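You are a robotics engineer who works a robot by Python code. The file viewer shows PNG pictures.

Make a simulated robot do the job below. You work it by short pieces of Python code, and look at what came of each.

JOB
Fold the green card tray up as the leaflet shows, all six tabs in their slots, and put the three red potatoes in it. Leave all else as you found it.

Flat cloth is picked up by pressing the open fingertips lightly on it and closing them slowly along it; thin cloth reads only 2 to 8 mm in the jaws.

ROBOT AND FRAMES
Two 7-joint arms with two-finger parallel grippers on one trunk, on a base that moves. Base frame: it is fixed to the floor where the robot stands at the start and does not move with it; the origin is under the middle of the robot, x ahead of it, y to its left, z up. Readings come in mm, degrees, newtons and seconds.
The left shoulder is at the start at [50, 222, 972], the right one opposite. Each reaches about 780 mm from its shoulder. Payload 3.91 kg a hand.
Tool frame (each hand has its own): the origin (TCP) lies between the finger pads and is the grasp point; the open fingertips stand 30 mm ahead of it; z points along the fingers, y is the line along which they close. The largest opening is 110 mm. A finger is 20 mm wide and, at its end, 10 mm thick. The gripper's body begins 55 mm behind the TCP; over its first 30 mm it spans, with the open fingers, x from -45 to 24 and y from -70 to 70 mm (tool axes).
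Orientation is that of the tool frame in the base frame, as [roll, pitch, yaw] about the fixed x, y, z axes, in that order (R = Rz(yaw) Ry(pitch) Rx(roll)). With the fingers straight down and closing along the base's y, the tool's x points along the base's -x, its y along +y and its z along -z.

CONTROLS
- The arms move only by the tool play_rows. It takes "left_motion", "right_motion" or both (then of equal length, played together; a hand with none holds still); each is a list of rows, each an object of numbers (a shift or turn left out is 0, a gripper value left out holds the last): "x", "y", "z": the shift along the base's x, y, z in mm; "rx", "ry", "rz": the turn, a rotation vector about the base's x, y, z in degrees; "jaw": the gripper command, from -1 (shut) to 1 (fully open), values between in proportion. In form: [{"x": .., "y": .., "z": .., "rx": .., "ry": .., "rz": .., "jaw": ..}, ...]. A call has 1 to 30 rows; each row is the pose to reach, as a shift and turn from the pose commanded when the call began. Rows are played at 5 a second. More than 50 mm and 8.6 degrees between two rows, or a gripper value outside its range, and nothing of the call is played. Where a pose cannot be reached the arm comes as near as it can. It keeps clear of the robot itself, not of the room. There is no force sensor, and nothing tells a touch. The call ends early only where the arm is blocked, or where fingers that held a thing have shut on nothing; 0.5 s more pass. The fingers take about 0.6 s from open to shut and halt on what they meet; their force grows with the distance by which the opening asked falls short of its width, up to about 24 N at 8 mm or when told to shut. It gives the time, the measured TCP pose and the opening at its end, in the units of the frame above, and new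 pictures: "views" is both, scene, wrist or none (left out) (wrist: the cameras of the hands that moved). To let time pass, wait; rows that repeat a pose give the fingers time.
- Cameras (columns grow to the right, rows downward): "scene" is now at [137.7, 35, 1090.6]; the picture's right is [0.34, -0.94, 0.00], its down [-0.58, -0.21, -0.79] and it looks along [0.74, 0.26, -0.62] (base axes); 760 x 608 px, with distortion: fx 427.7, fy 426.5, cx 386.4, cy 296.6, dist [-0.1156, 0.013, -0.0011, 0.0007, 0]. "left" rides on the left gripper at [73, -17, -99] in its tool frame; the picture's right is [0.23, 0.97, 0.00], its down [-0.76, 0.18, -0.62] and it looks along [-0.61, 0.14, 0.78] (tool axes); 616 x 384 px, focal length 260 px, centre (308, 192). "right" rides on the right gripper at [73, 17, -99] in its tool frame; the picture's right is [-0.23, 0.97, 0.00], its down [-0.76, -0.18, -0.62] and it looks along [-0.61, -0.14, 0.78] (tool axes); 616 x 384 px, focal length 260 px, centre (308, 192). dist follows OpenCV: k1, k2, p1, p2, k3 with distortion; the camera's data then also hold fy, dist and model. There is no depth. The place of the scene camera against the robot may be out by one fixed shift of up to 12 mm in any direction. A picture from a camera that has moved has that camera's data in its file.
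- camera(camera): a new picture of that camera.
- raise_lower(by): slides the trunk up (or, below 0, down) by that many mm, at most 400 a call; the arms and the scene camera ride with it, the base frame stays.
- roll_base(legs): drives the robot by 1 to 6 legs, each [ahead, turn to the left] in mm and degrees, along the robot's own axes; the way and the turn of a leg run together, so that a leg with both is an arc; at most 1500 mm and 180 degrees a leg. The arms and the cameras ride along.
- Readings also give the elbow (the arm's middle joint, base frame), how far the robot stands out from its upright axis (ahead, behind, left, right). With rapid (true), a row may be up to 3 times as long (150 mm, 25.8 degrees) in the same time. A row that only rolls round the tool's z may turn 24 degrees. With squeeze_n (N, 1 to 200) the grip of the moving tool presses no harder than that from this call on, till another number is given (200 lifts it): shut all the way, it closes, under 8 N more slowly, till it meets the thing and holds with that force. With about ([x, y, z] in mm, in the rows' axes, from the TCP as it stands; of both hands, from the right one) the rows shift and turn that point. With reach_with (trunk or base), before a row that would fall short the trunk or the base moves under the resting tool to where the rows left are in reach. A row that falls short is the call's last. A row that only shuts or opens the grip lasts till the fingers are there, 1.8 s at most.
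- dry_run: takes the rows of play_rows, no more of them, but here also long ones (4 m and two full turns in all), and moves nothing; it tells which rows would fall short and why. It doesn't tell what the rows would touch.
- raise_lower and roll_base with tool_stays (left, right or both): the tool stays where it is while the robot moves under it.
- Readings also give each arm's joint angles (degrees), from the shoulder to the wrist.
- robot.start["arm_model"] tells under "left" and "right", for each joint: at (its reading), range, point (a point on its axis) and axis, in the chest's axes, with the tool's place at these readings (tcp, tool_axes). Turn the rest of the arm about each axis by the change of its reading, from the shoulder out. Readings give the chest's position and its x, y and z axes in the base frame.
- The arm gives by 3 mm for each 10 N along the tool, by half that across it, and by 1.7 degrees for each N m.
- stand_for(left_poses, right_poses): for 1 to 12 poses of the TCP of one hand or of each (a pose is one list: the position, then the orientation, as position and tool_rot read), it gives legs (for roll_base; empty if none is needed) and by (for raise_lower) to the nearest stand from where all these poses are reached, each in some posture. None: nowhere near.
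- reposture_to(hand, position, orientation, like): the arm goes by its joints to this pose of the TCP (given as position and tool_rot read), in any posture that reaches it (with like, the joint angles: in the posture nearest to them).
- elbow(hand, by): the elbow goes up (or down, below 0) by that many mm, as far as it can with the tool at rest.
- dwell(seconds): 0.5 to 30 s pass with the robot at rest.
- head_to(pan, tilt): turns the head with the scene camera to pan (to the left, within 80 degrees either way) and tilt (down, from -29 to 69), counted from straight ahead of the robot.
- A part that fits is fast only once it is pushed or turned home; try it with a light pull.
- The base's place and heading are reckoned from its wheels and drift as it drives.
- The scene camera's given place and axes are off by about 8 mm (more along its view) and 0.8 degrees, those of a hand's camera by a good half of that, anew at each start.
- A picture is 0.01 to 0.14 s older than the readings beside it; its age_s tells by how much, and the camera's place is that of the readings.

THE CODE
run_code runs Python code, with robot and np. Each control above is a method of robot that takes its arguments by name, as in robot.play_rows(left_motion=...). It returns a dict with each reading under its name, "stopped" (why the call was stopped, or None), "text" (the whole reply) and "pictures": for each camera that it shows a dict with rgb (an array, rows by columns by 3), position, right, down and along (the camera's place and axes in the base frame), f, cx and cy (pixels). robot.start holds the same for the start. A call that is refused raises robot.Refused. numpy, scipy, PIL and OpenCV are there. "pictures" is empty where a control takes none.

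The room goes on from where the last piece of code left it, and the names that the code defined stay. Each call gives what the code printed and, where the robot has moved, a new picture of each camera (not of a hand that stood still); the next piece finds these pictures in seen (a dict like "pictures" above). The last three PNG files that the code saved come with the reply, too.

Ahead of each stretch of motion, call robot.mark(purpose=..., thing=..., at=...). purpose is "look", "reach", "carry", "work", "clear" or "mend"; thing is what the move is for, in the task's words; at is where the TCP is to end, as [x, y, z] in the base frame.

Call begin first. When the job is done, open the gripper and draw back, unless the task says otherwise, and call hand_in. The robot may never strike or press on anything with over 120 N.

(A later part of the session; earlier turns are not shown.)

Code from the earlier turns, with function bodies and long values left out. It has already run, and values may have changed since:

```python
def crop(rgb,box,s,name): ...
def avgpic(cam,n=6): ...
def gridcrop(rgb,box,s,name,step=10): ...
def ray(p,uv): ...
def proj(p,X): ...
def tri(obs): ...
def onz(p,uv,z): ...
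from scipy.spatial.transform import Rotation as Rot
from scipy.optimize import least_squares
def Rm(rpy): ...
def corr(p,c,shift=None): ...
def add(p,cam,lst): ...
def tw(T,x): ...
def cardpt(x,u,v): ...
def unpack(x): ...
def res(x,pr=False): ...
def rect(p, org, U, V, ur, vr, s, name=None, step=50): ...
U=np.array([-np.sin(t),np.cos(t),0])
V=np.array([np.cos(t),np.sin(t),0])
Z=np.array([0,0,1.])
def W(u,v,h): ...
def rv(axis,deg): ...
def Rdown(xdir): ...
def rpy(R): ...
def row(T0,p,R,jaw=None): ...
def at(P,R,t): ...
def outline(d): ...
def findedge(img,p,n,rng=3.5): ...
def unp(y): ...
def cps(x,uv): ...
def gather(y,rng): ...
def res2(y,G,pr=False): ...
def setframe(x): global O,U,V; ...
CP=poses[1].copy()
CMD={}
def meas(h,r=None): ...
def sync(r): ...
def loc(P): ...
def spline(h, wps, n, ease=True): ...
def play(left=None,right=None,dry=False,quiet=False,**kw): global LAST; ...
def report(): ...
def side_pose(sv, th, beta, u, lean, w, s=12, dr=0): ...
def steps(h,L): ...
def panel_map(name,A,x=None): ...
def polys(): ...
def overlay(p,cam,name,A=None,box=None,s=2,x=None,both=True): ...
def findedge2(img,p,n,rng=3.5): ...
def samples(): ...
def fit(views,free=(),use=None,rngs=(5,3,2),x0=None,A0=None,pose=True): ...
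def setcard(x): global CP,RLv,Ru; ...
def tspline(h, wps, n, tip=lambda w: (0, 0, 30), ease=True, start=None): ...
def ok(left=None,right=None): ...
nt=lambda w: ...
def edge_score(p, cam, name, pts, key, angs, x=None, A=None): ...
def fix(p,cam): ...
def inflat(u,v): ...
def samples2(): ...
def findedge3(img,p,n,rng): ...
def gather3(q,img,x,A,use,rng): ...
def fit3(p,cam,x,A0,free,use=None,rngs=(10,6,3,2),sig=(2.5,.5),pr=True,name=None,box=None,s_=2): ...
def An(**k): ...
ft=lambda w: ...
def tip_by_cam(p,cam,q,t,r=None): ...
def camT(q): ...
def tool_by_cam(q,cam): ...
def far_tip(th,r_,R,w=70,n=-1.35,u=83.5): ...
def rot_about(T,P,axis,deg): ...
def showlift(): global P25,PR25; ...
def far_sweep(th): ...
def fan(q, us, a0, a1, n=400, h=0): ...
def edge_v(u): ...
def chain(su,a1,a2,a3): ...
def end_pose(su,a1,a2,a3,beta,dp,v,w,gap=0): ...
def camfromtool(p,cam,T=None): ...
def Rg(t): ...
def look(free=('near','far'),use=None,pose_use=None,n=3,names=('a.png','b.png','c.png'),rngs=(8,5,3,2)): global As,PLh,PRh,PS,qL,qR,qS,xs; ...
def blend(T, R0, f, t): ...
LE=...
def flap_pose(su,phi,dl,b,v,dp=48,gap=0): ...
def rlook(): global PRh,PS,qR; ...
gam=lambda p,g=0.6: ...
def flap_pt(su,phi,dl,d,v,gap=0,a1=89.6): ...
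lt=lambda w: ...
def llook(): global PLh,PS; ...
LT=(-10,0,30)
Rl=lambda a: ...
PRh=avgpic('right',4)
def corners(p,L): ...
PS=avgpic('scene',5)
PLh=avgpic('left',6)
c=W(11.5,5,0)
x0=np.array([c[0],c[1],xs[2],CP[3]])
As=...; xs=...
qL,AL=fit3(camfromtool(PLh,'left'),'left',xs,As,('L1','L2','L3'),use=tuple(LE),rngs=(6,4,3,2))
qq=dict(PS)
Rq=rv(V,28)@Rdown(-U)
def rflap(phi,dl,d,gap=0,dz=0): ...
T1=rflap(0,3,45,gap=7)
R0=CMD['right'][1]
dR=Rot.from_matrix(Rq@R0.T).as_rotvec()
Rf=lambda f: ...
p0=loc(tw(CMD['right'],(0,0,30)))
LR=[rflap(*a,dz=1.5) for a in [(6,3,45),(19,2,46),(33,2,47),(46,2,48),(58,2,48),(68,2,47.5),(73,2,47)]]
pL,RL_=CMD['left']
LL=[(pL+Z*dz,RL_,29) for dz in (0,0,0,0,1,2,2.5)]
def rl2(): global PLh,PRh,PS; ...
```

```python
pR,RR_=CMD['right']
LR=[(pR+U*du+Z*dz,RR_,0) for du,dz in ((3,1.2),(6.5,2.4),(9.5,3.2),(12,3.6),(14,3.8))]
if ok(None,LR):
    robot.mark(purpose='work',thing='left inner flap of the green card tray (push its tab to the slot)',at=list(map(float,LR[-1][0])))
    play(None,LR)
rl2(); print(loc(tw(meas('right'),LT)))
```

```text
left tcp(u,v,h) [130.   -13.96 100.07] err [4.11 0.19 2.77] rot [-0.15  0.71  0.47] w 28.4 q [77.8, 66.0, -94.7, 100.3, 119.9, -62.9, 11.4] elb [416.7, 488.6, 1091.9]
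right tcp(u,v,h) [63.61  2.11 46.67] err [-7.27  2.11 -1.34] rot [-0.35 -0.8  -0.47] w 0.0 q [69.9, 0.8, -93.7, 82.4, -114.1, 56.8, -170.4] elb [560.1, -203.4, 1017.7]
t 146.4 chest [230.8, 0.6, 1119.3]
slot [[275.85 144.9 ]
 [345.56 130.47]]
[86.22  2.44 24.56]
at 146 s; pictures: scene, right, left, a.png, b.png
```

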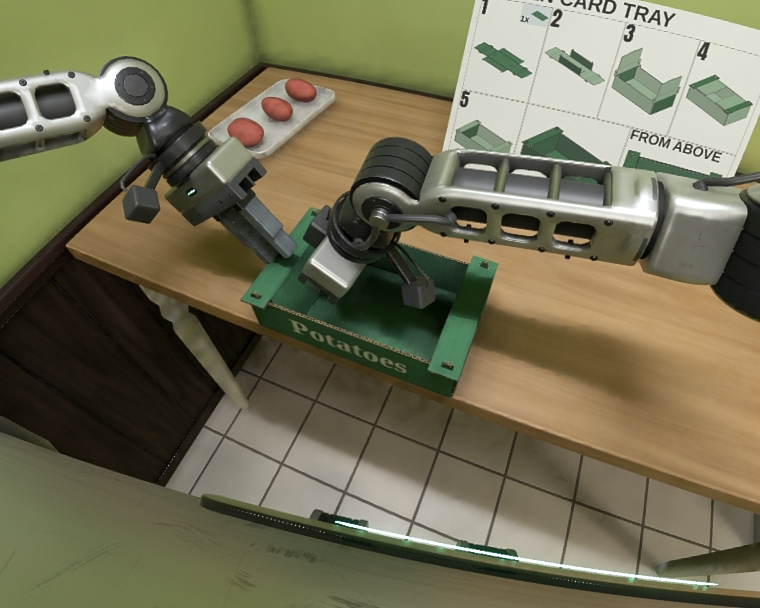

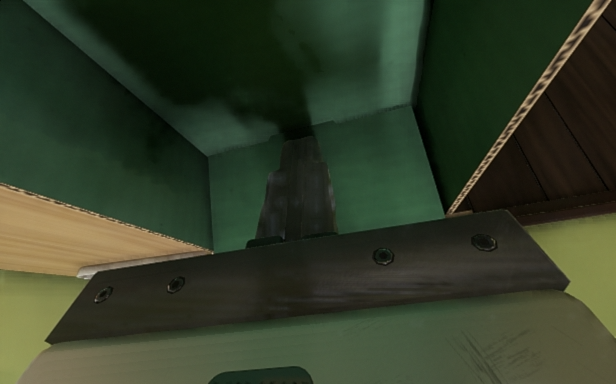

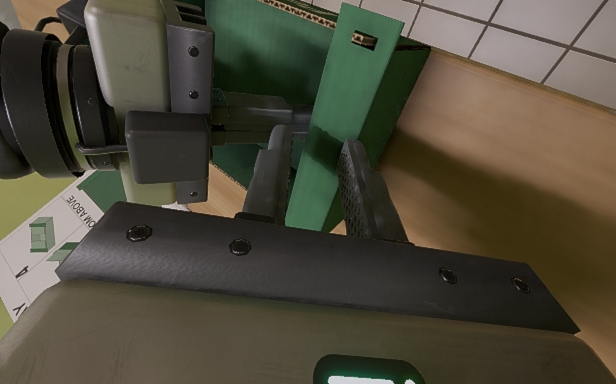

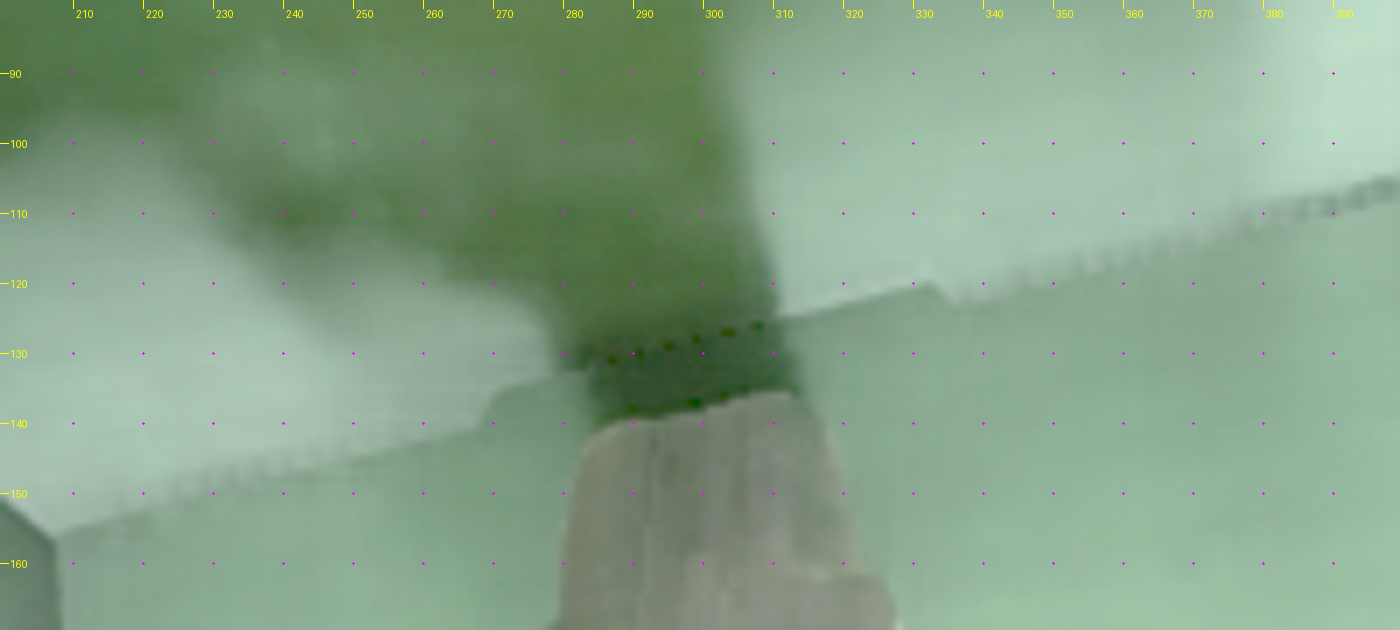

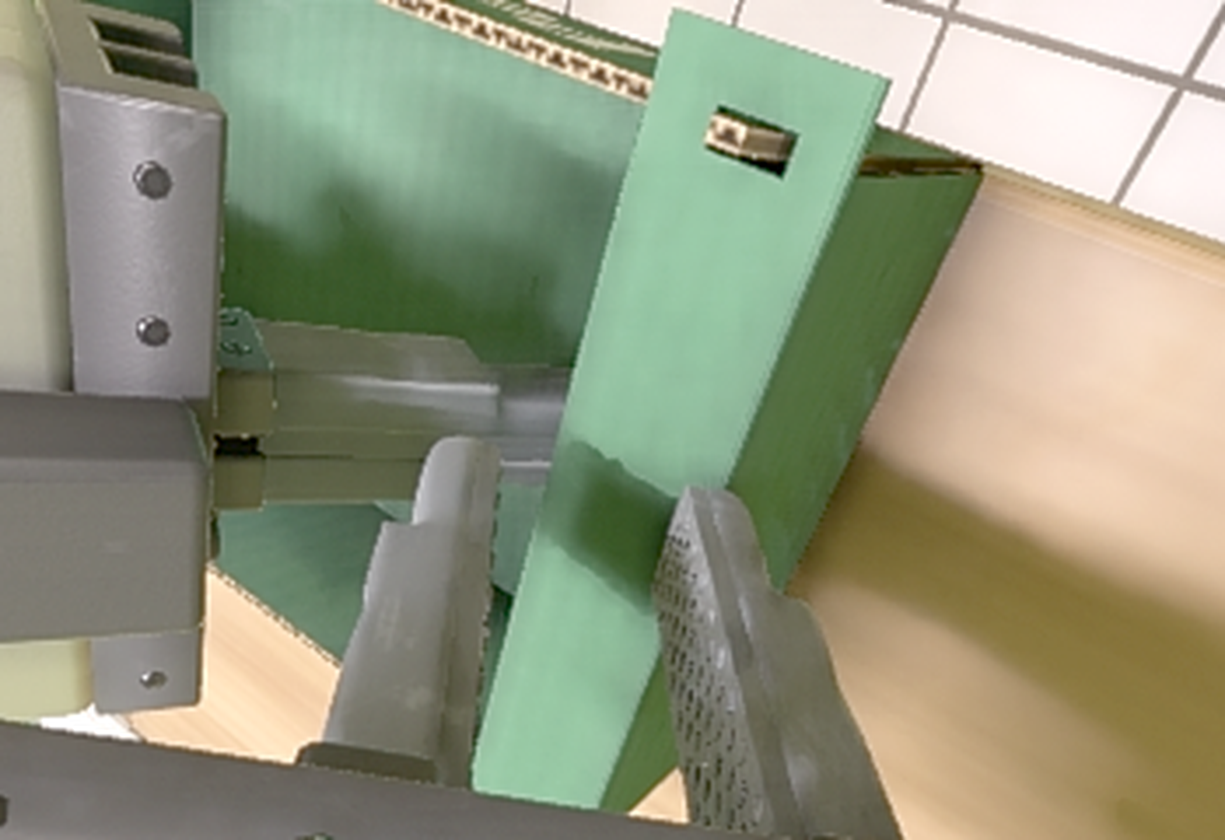

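```python
pR,RR_=CMD['right']; pL,RL_=CMD['left']
LR=[(pR-U*du-Z*dz,RR_,0) for du,dz in ((6,0.5),(10,1),(10,1),(10,1),(10,1))]
LL=[(pL+Z*dz+U*du+V*dv,RL_,29) for du,dv,dz in ((0,0,0),(0,0,2),(1,0,8),(9,6,9),(20,13,7))]
if ok(LL,LR):
    robot.mark(purpose='mend',thing='left end wall of the green card tray (free the ledge, finger behind the wall)',at=list(map(float,LL[-1][0])))
    play(LL,LR)
rl2(); print(loc(tw(meas('right'),LT)),loc(tw(meas('left'),ft(30))))
gridcrop(gam(PS),(230,200,510,420),5,'c.png')
```

```text
left tcp(u,v,h) [147.16  -1.05 103.17] err [ 1.27  0.09 -1.13] rot [-0.2   0.01  0.17] w 28.2 q [77.6, 64.7, -93.2, 95.1, 122.2, -66.0, 7.9] elb [420.7, 483.4, 1088.9]
right tcp(u,v,h) [59.15  0.76 46.77] err [-1.73  0.76 -0.24] rot [-0.09  0.1  -0.23] w 0.0 q [69.7, 2.2, -93.9, 84.6, -114.9, 56.0, -169.7] elb [560.6, -210.3, 1017.9]
t 148.4 chest [231.8, 0.2, 1119.6]
slot [[273.82 146.05]
 [342.48 131.88]]
[82.1   0.89 25.01] [140.54  -0.5   70.29]
at 148 s; pictures: scene, right, left, a.png, b.png, c.png
```

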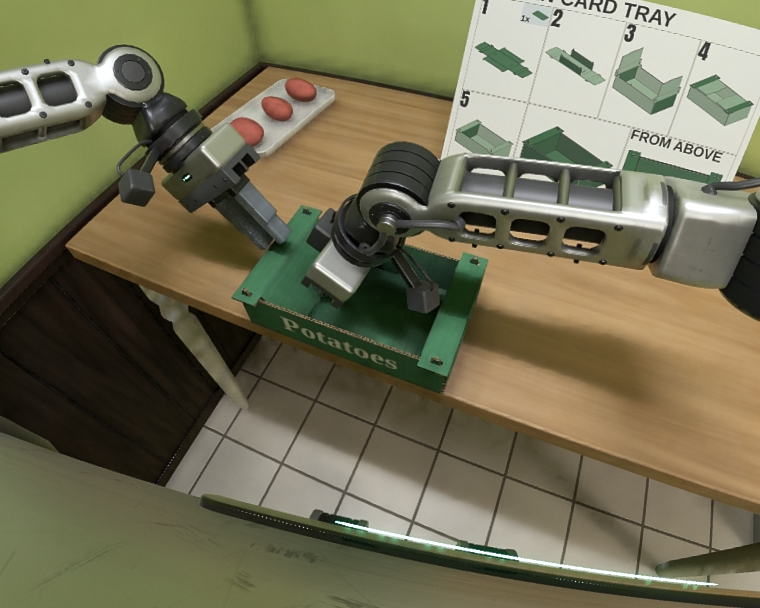

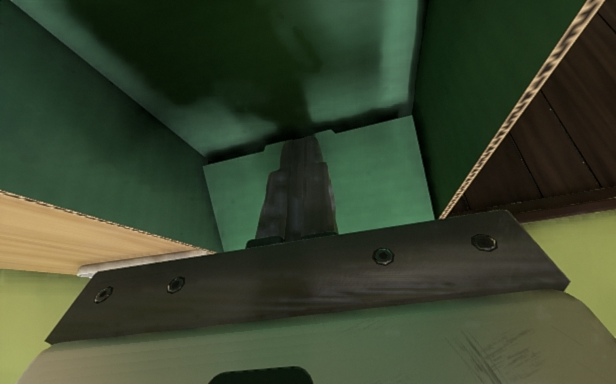

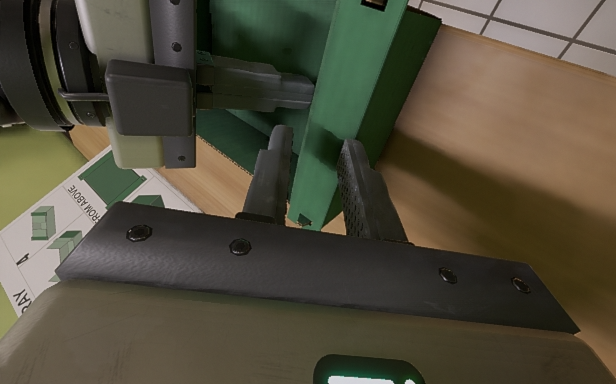

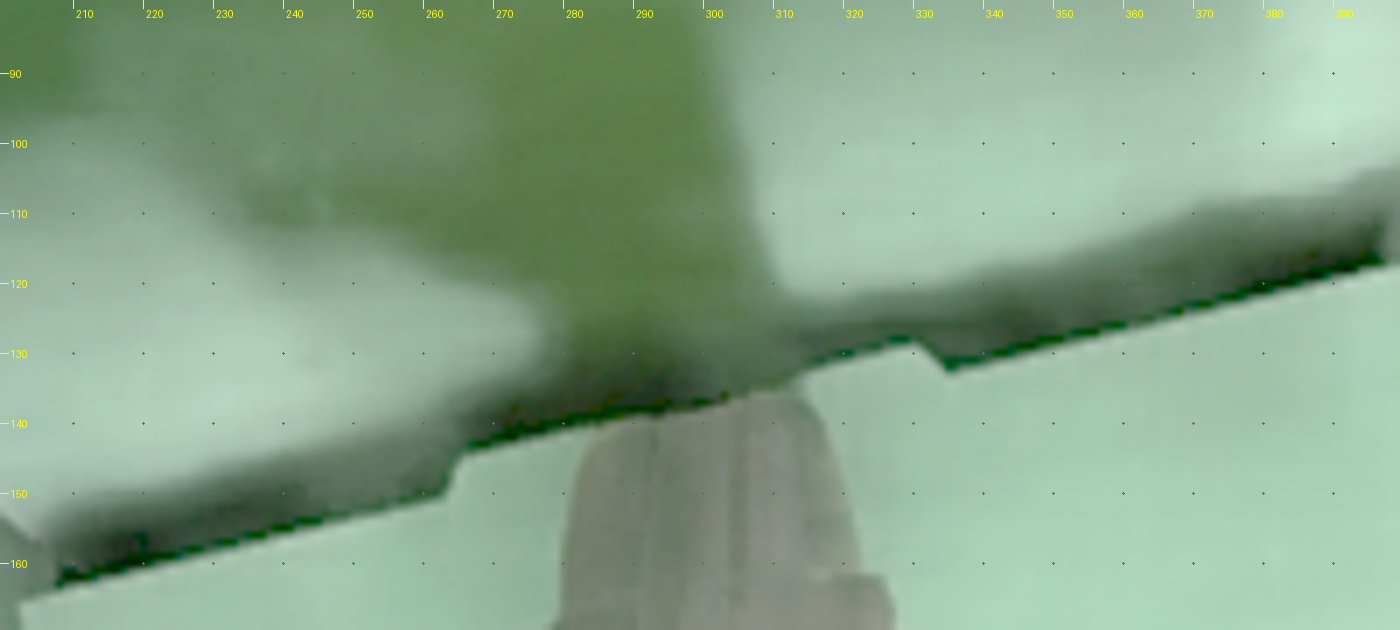

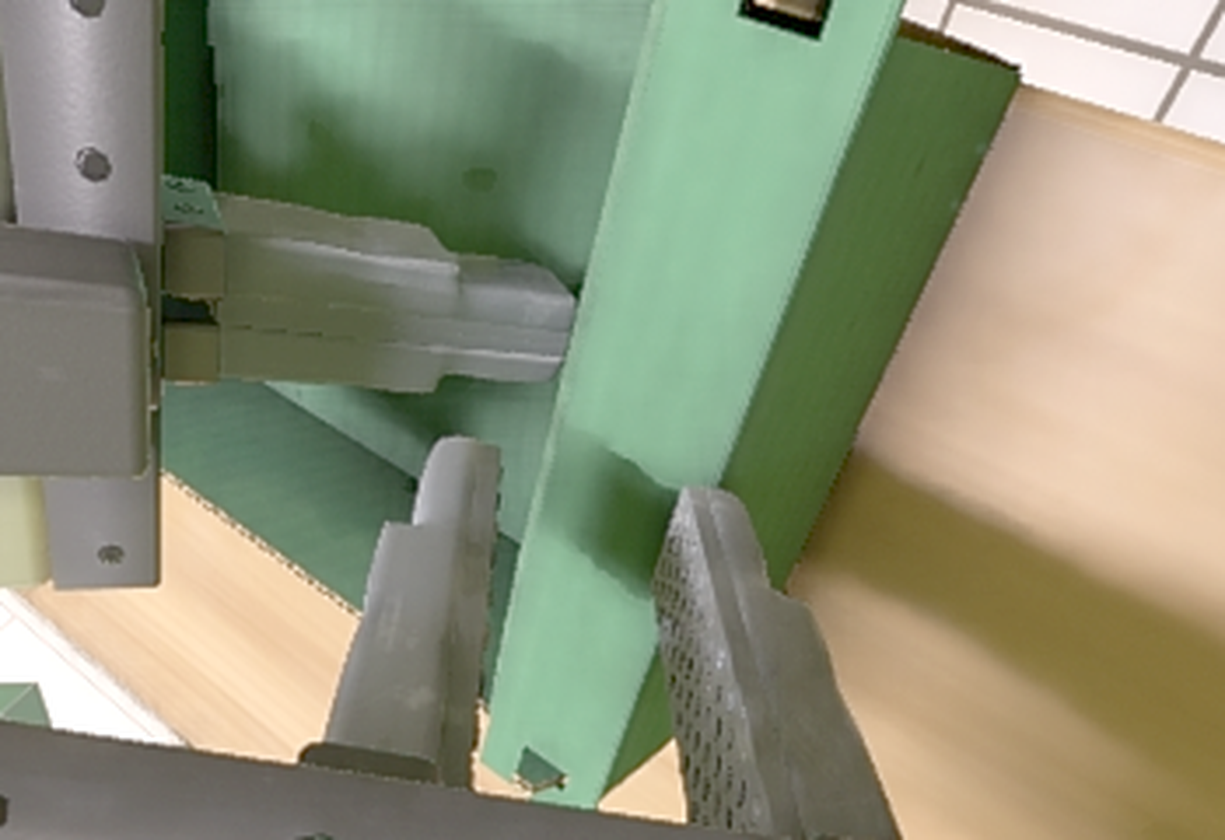

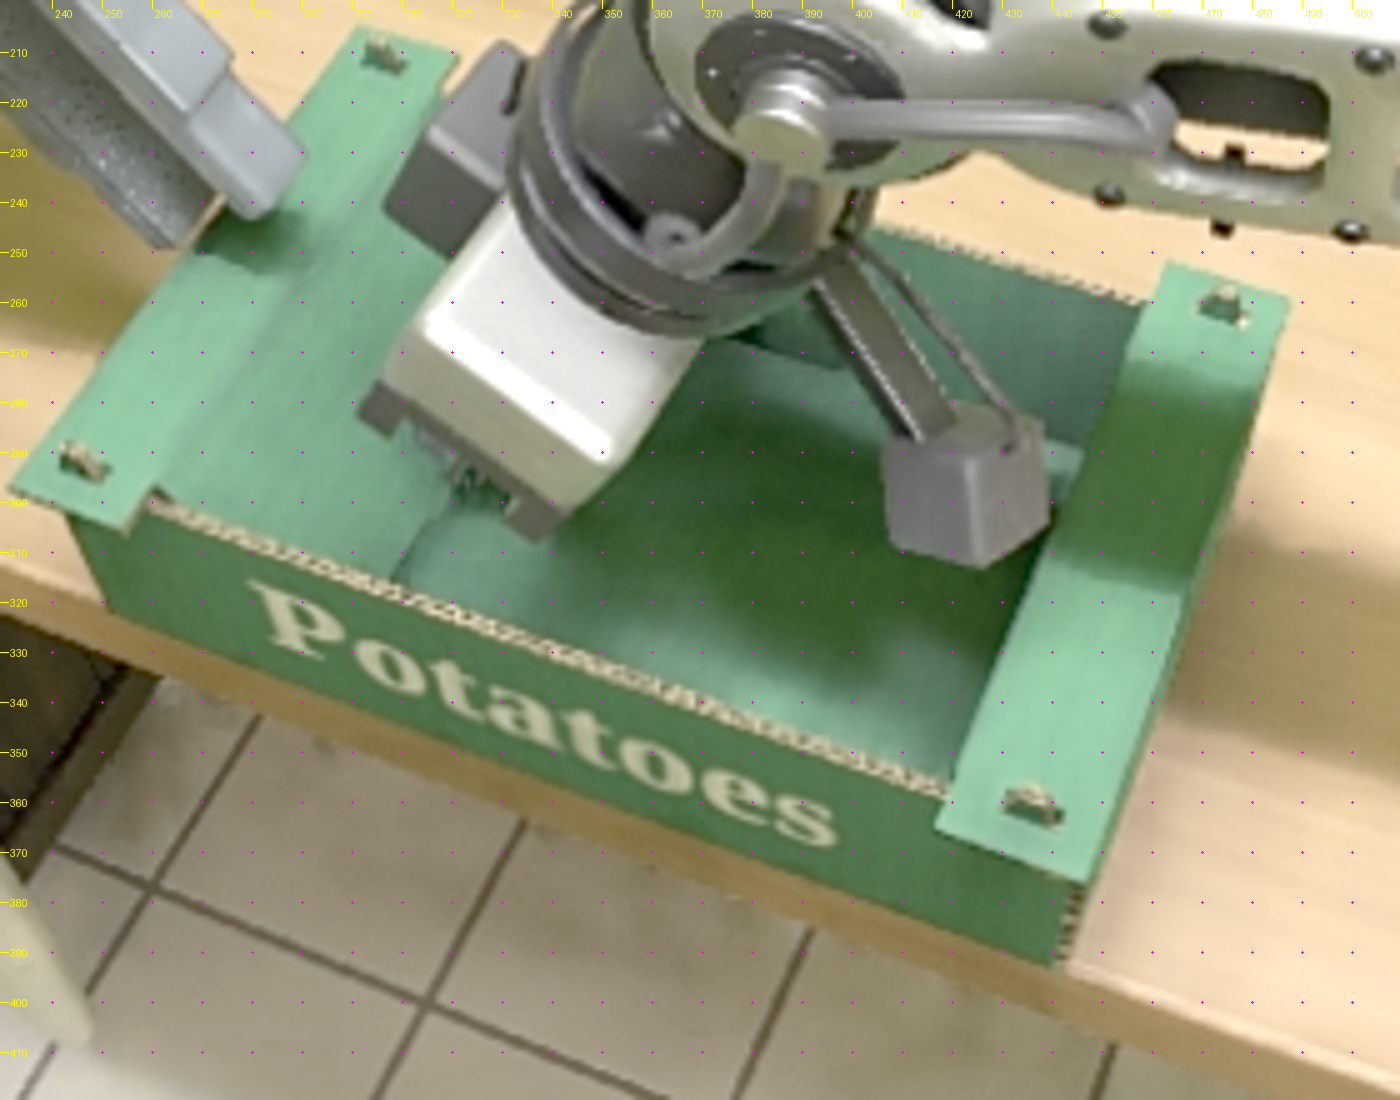

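```python
MOD={'Rfi':(-94.4,80.4),'Rfo':(-125.8,80.4),'Rni':(-94.4,-80.4),'Rno':(-125.8,-80.4),'Lfi':(95,80.4),'Lfo':(126.4,80.4),'Lni':(95,-80.4),'Lno':(126.4,-80.4)}
def cornerfit(p,L):
    q=fix(p,'scene'); P={nm:onz(q,uv,763.13+h)[:2] for nm,uv,h in L}
    def rs(x):
        a=np.radians(x[2]); v=np.array([np.cos(a),np.sin(a)]); u=np.array([-np.sin(a),np.cos(a)])
        return np.concatenate([np.array([(P[n]-x[:2])@u,(P[n]-x[:2])@v])-MOD[n] for n in P])
    s=least_squares(rs,CP[:3]); print('pose',s.x,'d',loc([*s.x[:2],0])[:2],s.x[2]-CP[2],{n:r.round(1).tolist() for n,r in zip(P,s.fun.reshape(-1,2))})
    return np.r_[s.x,CP[3]]
x0=cornerfit(PS,[('Lno',(231.3,297),65.8),('Lfo',(300.5,204.7),65.8),('Lfi',(321.3,210.3),67),('Lni',(254.5,305.5),67),('Rfi',(463,251.7),66),('Rfo',(487.5,259.3),65.8),('Rni',(416.5,364.7),66),('Rno',(446.3,375.5),65.8)])
xs,As=fit([(PS,'scene')],(),use=('far','near','L2','R2'),rngs=(3,2,2),A0=An(L1=89.3,L2=89,L3=58,R1=90,R2=90,R3=90),x0=x0)
```

```text
pose [625.92 113.34 -10.54] d [17.26  6.26] 3.569111677858217 {'Lno': [-1.3, 0.2], 'Lfo': [-0.5, 0.4], 'Lfi': [-0.4, -0.2], 'Lni': [-1.4, -0.3], 'Rfi': [0.0, 0.2], 'Rfo': [1.2, -0.1], 'Rni': [0.9, -0.1], 'Rno': [1.4, -0.2]}
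pose [626.14 113.02 -10.58 763.13] d(u,v,yaw) [17.01  6.55] 3.54 {} sd [0.17 0.18 0.08] n {'near': 15, 'far': 20, 'L2': 16, 'R2': 10} med 0.44
at 148 s; pictures: none, as the robot has not moved
```

```python
setcard((xs+x0)/2)
a=loc(tw(CMD['left'],ft(29))); b=loc(tw(CMD['right'],LT)); print(a,b,loc(tw(meas('right'),LT)))
Rq=rv(V,28)@Rdown(-U); vv=b[1]
RL0=CMD['left'][1]; RR0=CMD['right'][1]
mix=lambda A,B,f: Rot.from_rotvec(Rot.from_matrix(B@A.T).as_rotvec()*f).as_matrix()@A
LL=[(*at(W(*p),mix(RL0,Rl(39),f),ft(29)),29) for p,f in [((130,vv-2,71),0.5),((133,vv,64),1),((130,vv,55),1),((125.3,vv,53.3),1)]]
LR=[(*at(W(*b),mix(RR0,Rq,f),LT),0) for f in (0,0,0,0)]
for p,f in [((70,vv,23.8),0.4),((76,vv,22.6),0.8),((81,vv,22.8),1),((85,vv,23.8),1),((88,vv,24.6),1)]:
    LR.append((*at(W(*p),mix(RR0,Rq,f),LT),0)); LL.append(LL[-1])
if ok(LL,LR):
    robot.mark(purpose='work',thing='left inner flap of the green card tray (push its tab to the slot, wall backed)',at=list(map(float,LR[-1][0])))
    play(LL,LR)
    rl2(); print(loc(tw(meas('right'),LT)),loc(tw(meas('left'),ft(29))),loc(tw(meas('left'),nt(29))))
    gridcrop(gam(PS),(220,195,500,415),5,'c.png')
```

```text
[121.93   0.45  71.73] [66.93 -2.26 25.21] [65.18 -1.48 25.01]
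left tcp(u,v,h) [135.03  -1.5   86.47] err [2.12 0.76 0.73] rot [-0.3   0.7   0.16] w 29.5 q [76.8, 64.3, -95.6, 93.2, 123.3, -64.4, 4.3] elb [422.2, 484.9, 1084.7]
right tcp(u,v,h) [63.07 -1.21 45.77] err [-2.02  1.06 -0.63] rot [-0.18 -0.6  -0.43] w 0.0 q [83.8, -4.9, -110.9, 78.0, -96.0, 41.6, -172.2] elb [574.3, -173.8, 1081.9]
t 150.6 chest [230.3, -0.2, 1121.9]
slot [[272.32 145.23]
 [340.56 130.91]]
[85.75 -0.97 23.73] [127.82  -1.31  53.94] [105.06  -1.34  71.91]
at 151 s; pictures: scene, right, left, a.png, b.png, c.png
```

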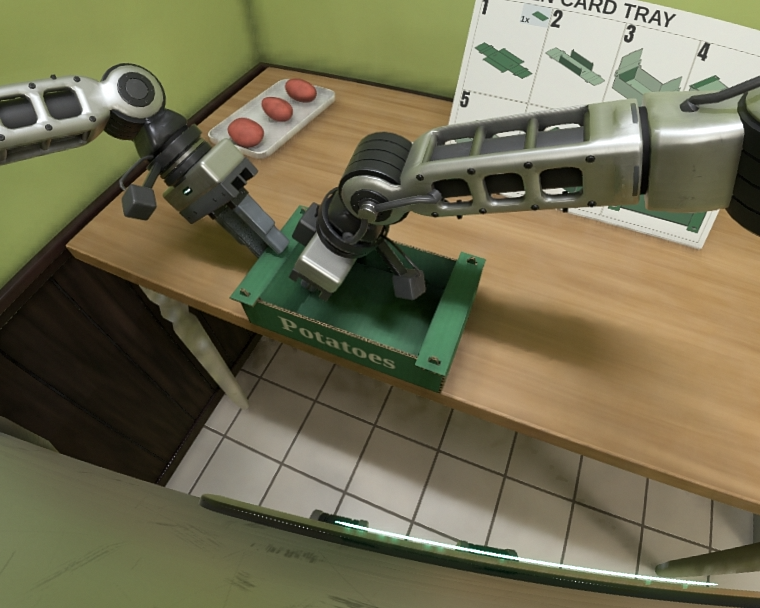

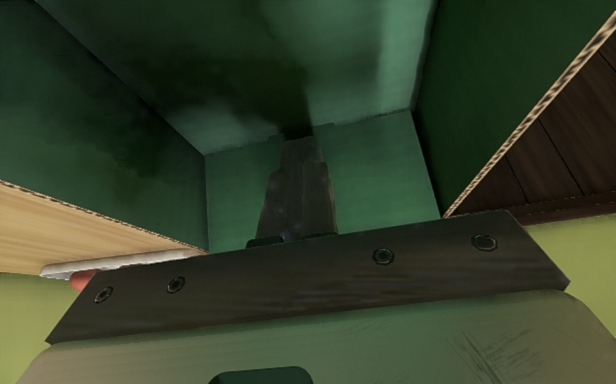

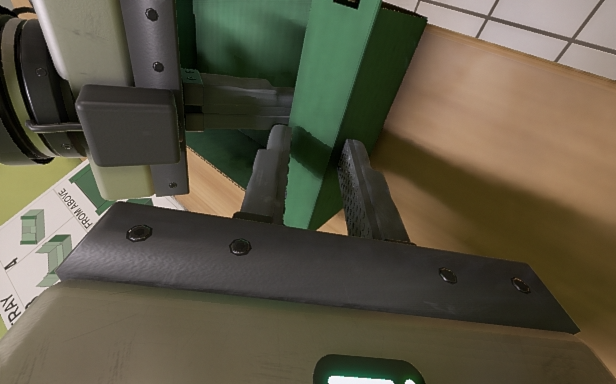

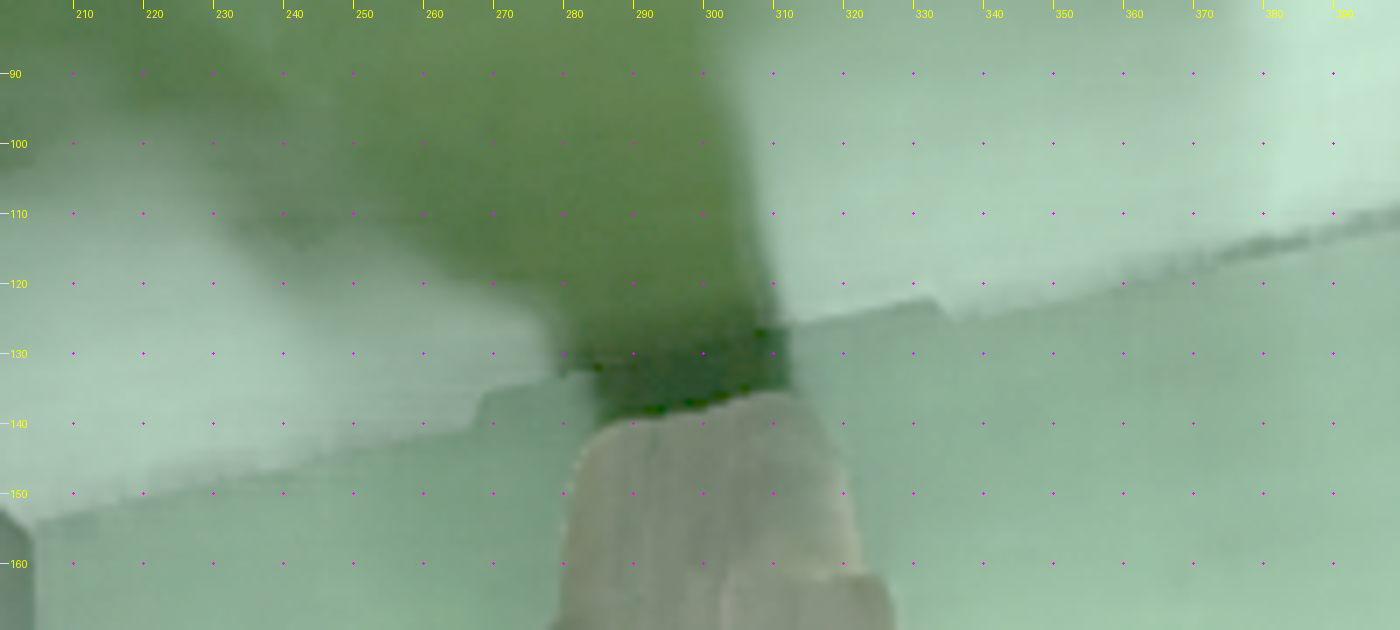

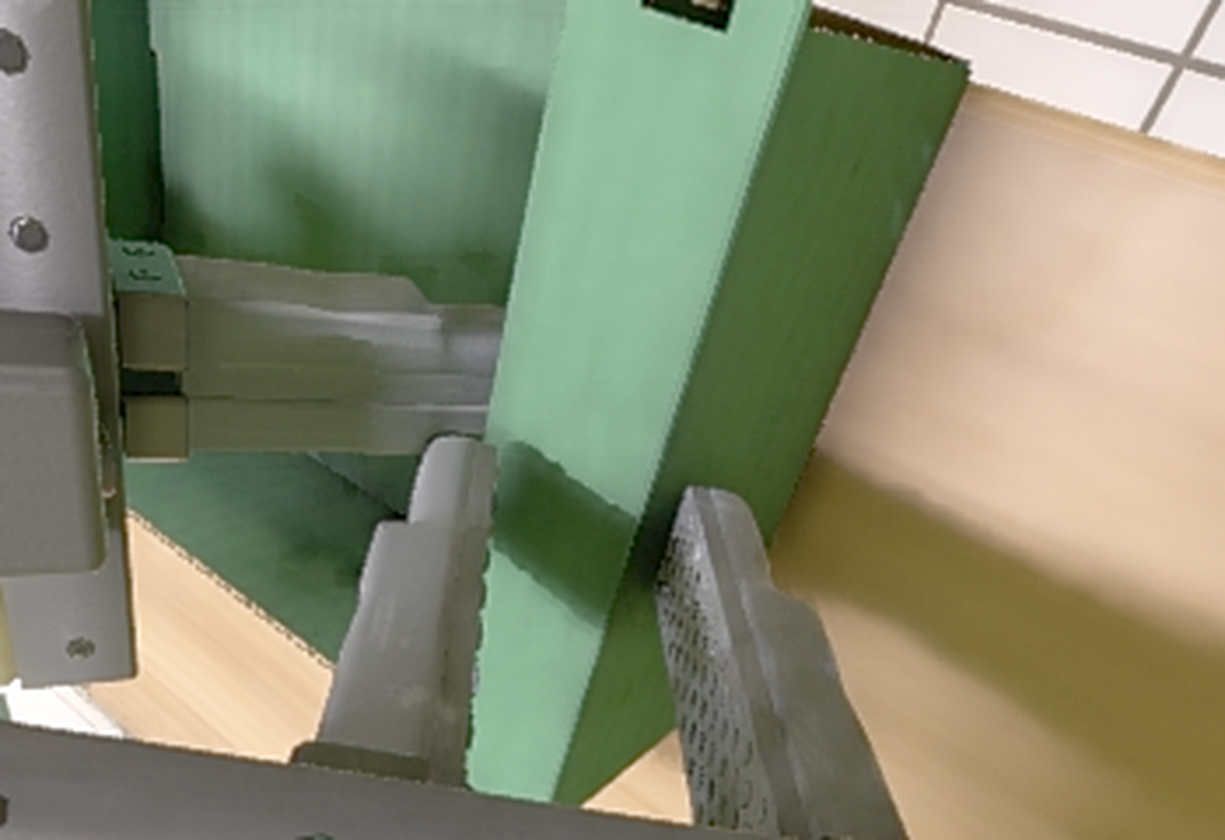

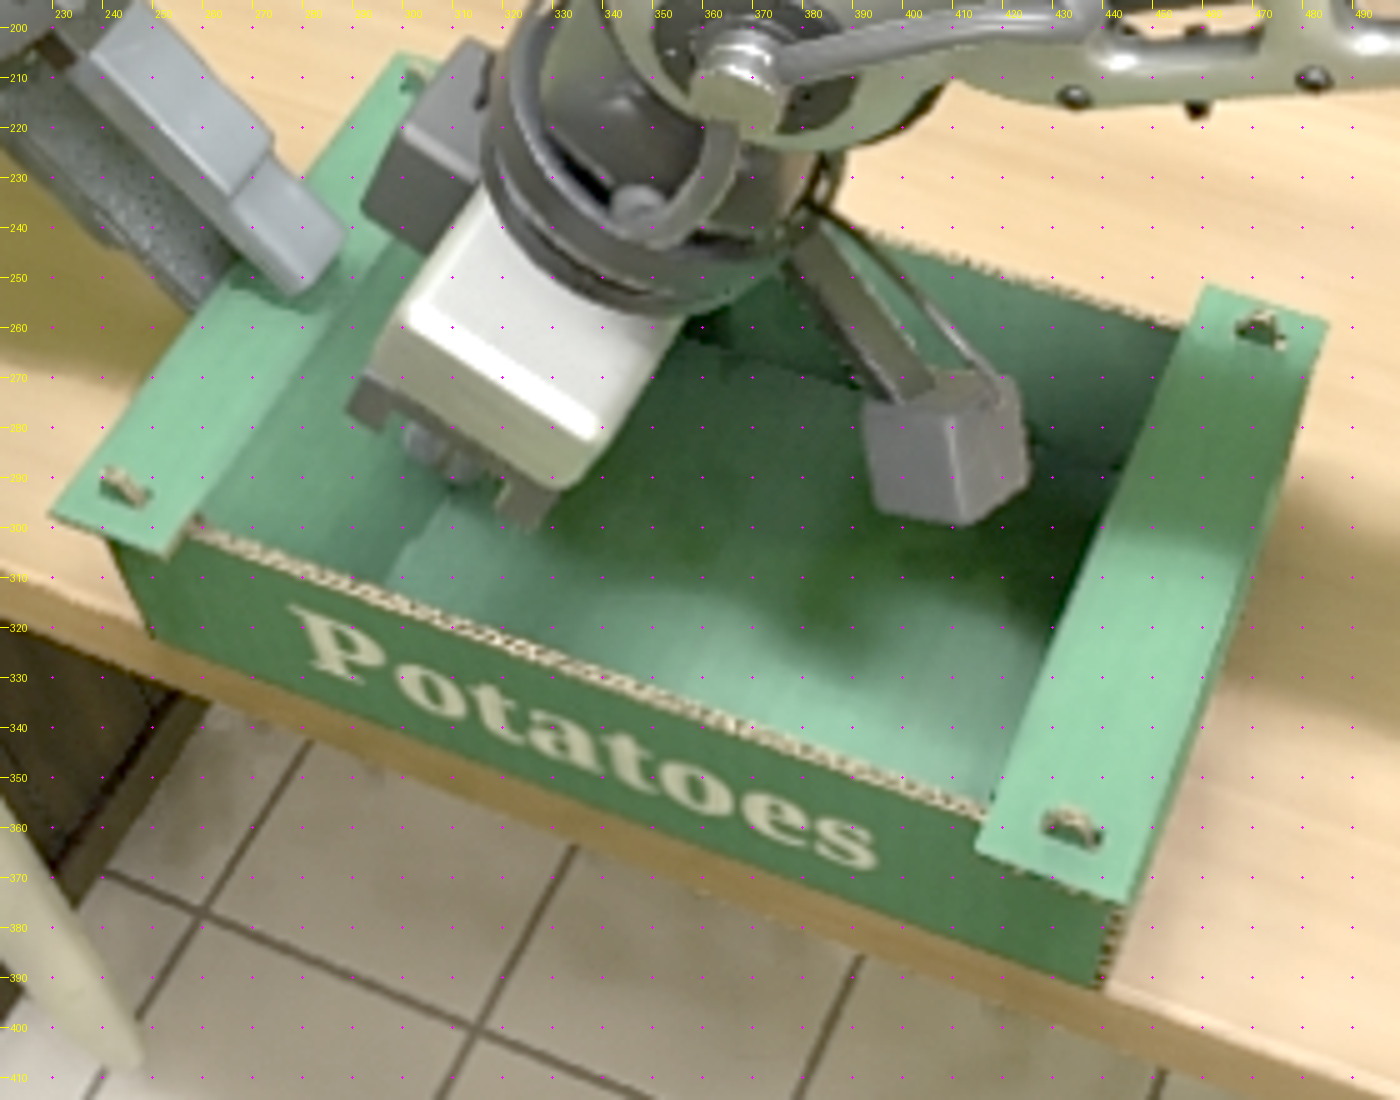

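```python
pR,RR_=CMD['right']; pL,RL_=CMD['left']
LR=[(pR+U*du+Z*dz,RR_,0) for du,dz in ((0.7,0.8),(1.4,1.5),(2,2))]
LL=[(pL-U*du,RL_,29) for du in (1.7,3.4,5)]
if ok(LL,LR):
    robot.mark(purpose='work',thing='left inner flap of the green card tray (push its tab to the slot, wall backed)',at=list(map(float,LR[-1][0])))
    play(LL,LR)
    rl2(); print(loc(tw(meas('right'),LT)),loc(tw(meas('left'),ft(29))),loc(tw(meas('left'),nt(29))))
    gridcrop(gam(PS),(220,195,500,415),5,'c.png')
```

```text
left tcp(u,v,h) [135.15  -0.3   86.67] err [7.24 1.96 0.93] rot [-0.4   1.2   0.26] w 30.3 q [77.0, 64.3, -95.7, 93.5, 122.7, -64.1, 5.1] elb [422.6, 484.4, 1085.6]
right tcp(u,v,h) [61.97  0.52 47.07] err [-5.12  2.79 -1.33] rot [-0.18 -0.7  -0.43] w 0.0 q [86.4, -6.1, -113.9, 77.7, -92.6, 39.1, -172.2] elb [573.5, -172.3, 1096.0]
t 151.4 chest [230.1, 0.0, 1122.3]
slot [[272.2  144.12]
 [340.68 129.69]]
[84.61  0.76 24.99] [128.23  -0.04  54.07] [105.31  -0.06  71.85]
at 151 s; pictures: scene, a.png, b.png, c.png
```

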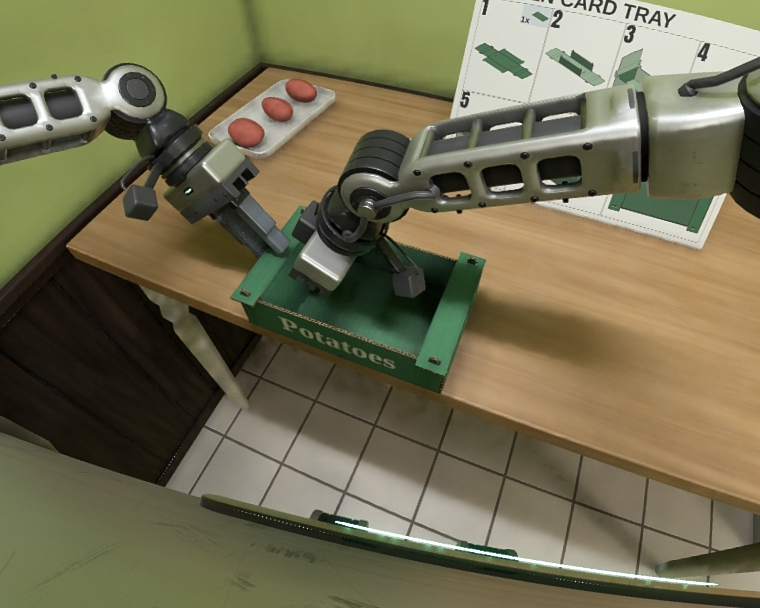

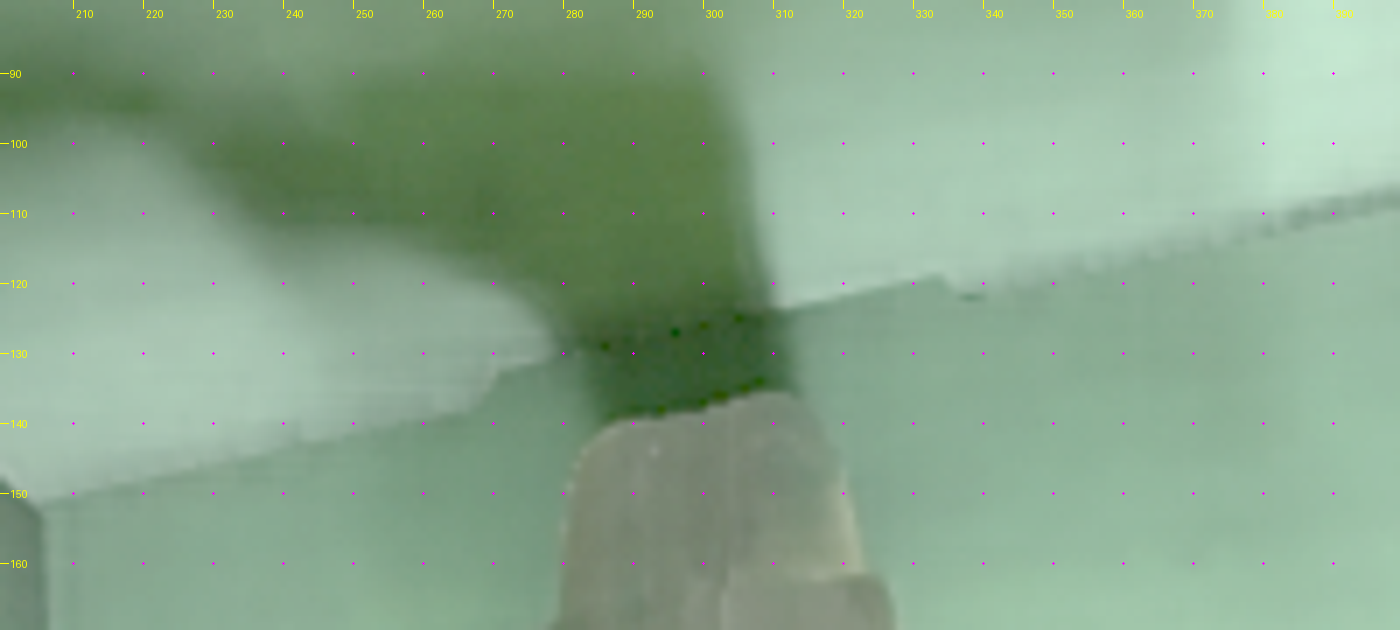

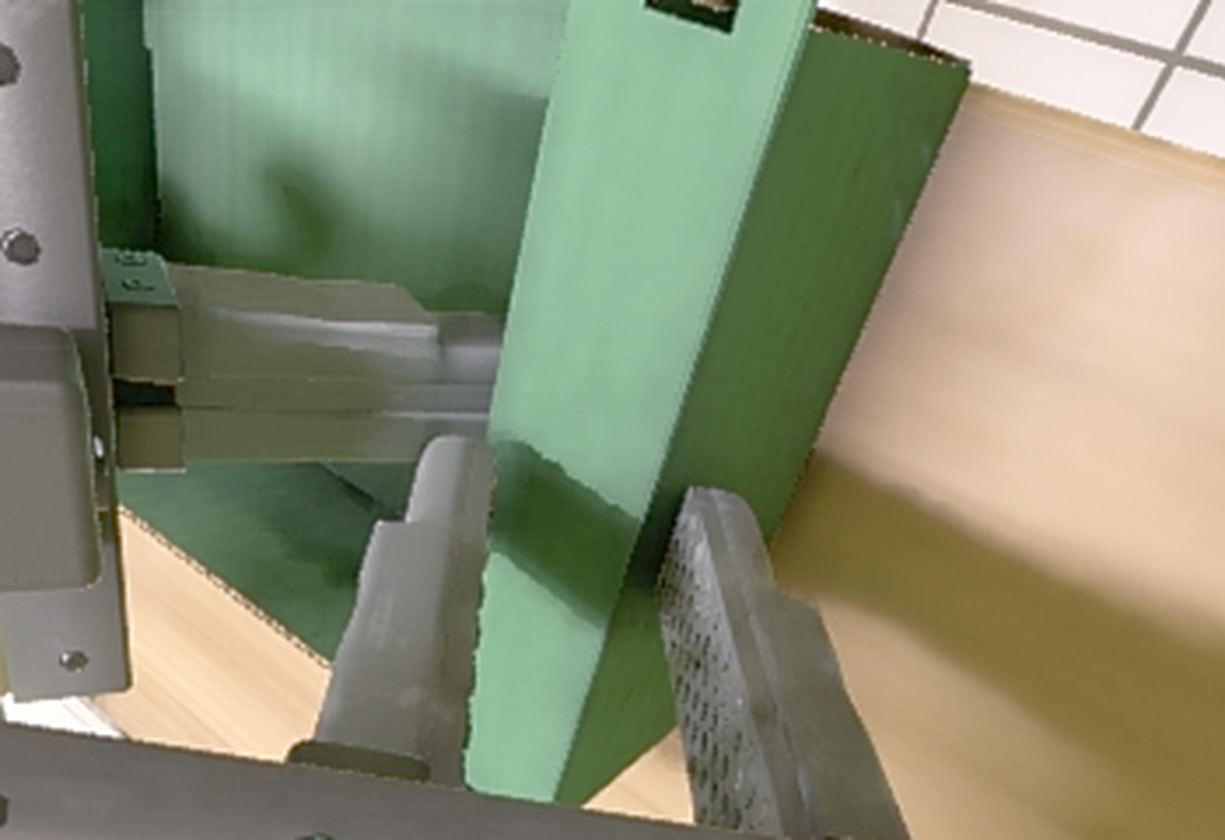

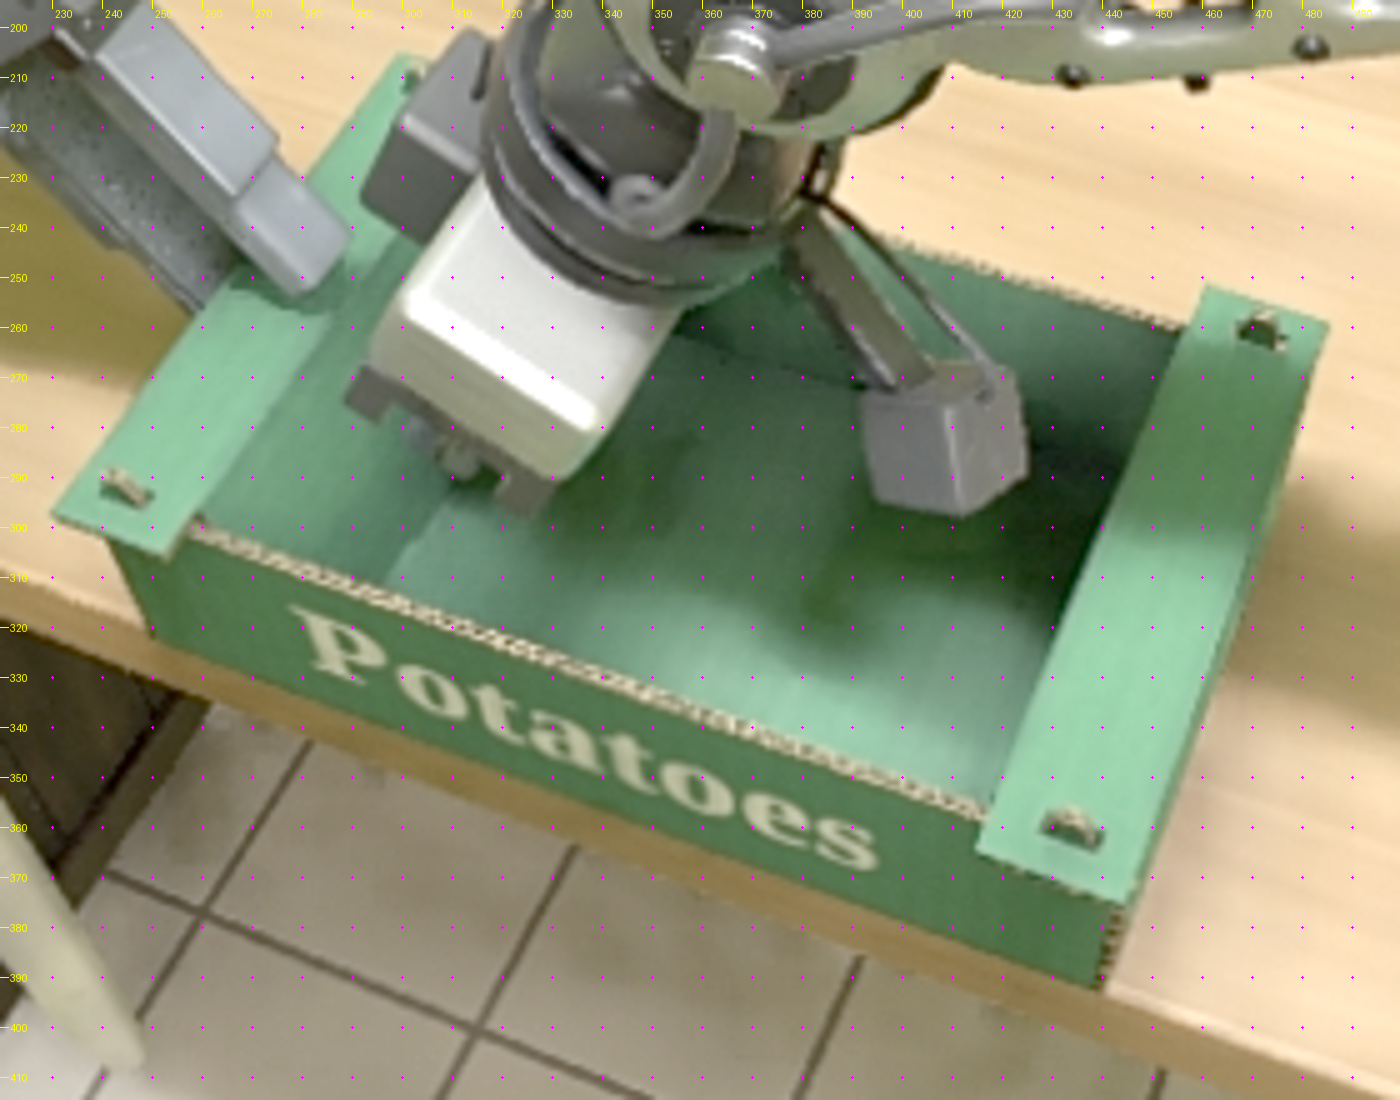

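```python
PLa=PLh; PSa=PS
T0=CMD['left']; Pf=tw(T0,ft(29)); LL=[]
for a,dz,du in [(6,0.5,0.4),(12,2,0.8),(16,4,1)]:
    T=rot_about(T0,Pf,V,a); LL.append((T[0]-Z*dz+U*du,T[1],29)); print(loc(tw(LL[-1],ft(29))),loc(tw(LL[-1],nt(29))))
if ok(LL):
    robot.mark(purpose='mend',thing='left ledge of the green card tray (unhook it from the side tabs)',at=list(map(float,LL[-1][0])))
    play(LL)
    rl2(); print(loc(tw(meas('right'),LT)),loc(tw(meas('left'),ft(29))),loc(tw(meas('left'),nt(29))))
    PS=avgpic('scene',8)
    crop(np.hstack([gam(PSa)[275:325,220:270],gam(PS)[275:325,220:270]]),(0,0,100,50),14,'c.png')
```

```text
[120.7   -2.26  52.8 ] [96.38 -2.26 68.59]
[121.1   -2.26  51.3 ] [95.26 -2.26 64.47]
[121.3   -2.26  49.3 ] [94.61 -2.26 60.63]
left tcp(u,v,h) [126.49  -0.41  87.47] err [6.81 1.85 4.89] rot [-0.5   0.8   0.26] w 29.5 q [83.4, 61.7, -99.6, 101.8, 104.4, -64.9, 23.6] elb [438.6, 476.6, 1099.4]
right tcp(u,v,h) [62.03  0.31 47.37] err [-5.06  2.57 -1.03] rot [-0.26 -0.7  -0.48] w 0.0 q [86.4, -6.1, -113.9, 77.7, -92.6, 39.2, -172.2] elb [573.5, -172.3, 1096.0]
t 152.4 chest [230.3, 0.3, 1121.9]
slot [[271.89 143.9 ]
 [340.27 129.54]]
[84.67  0.6  25.29] [128.58  -0.13  54.21] [101.73  -0.11  65.17]
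at 152 s; pictures: scene, left, a.png, b.png, c.png
```

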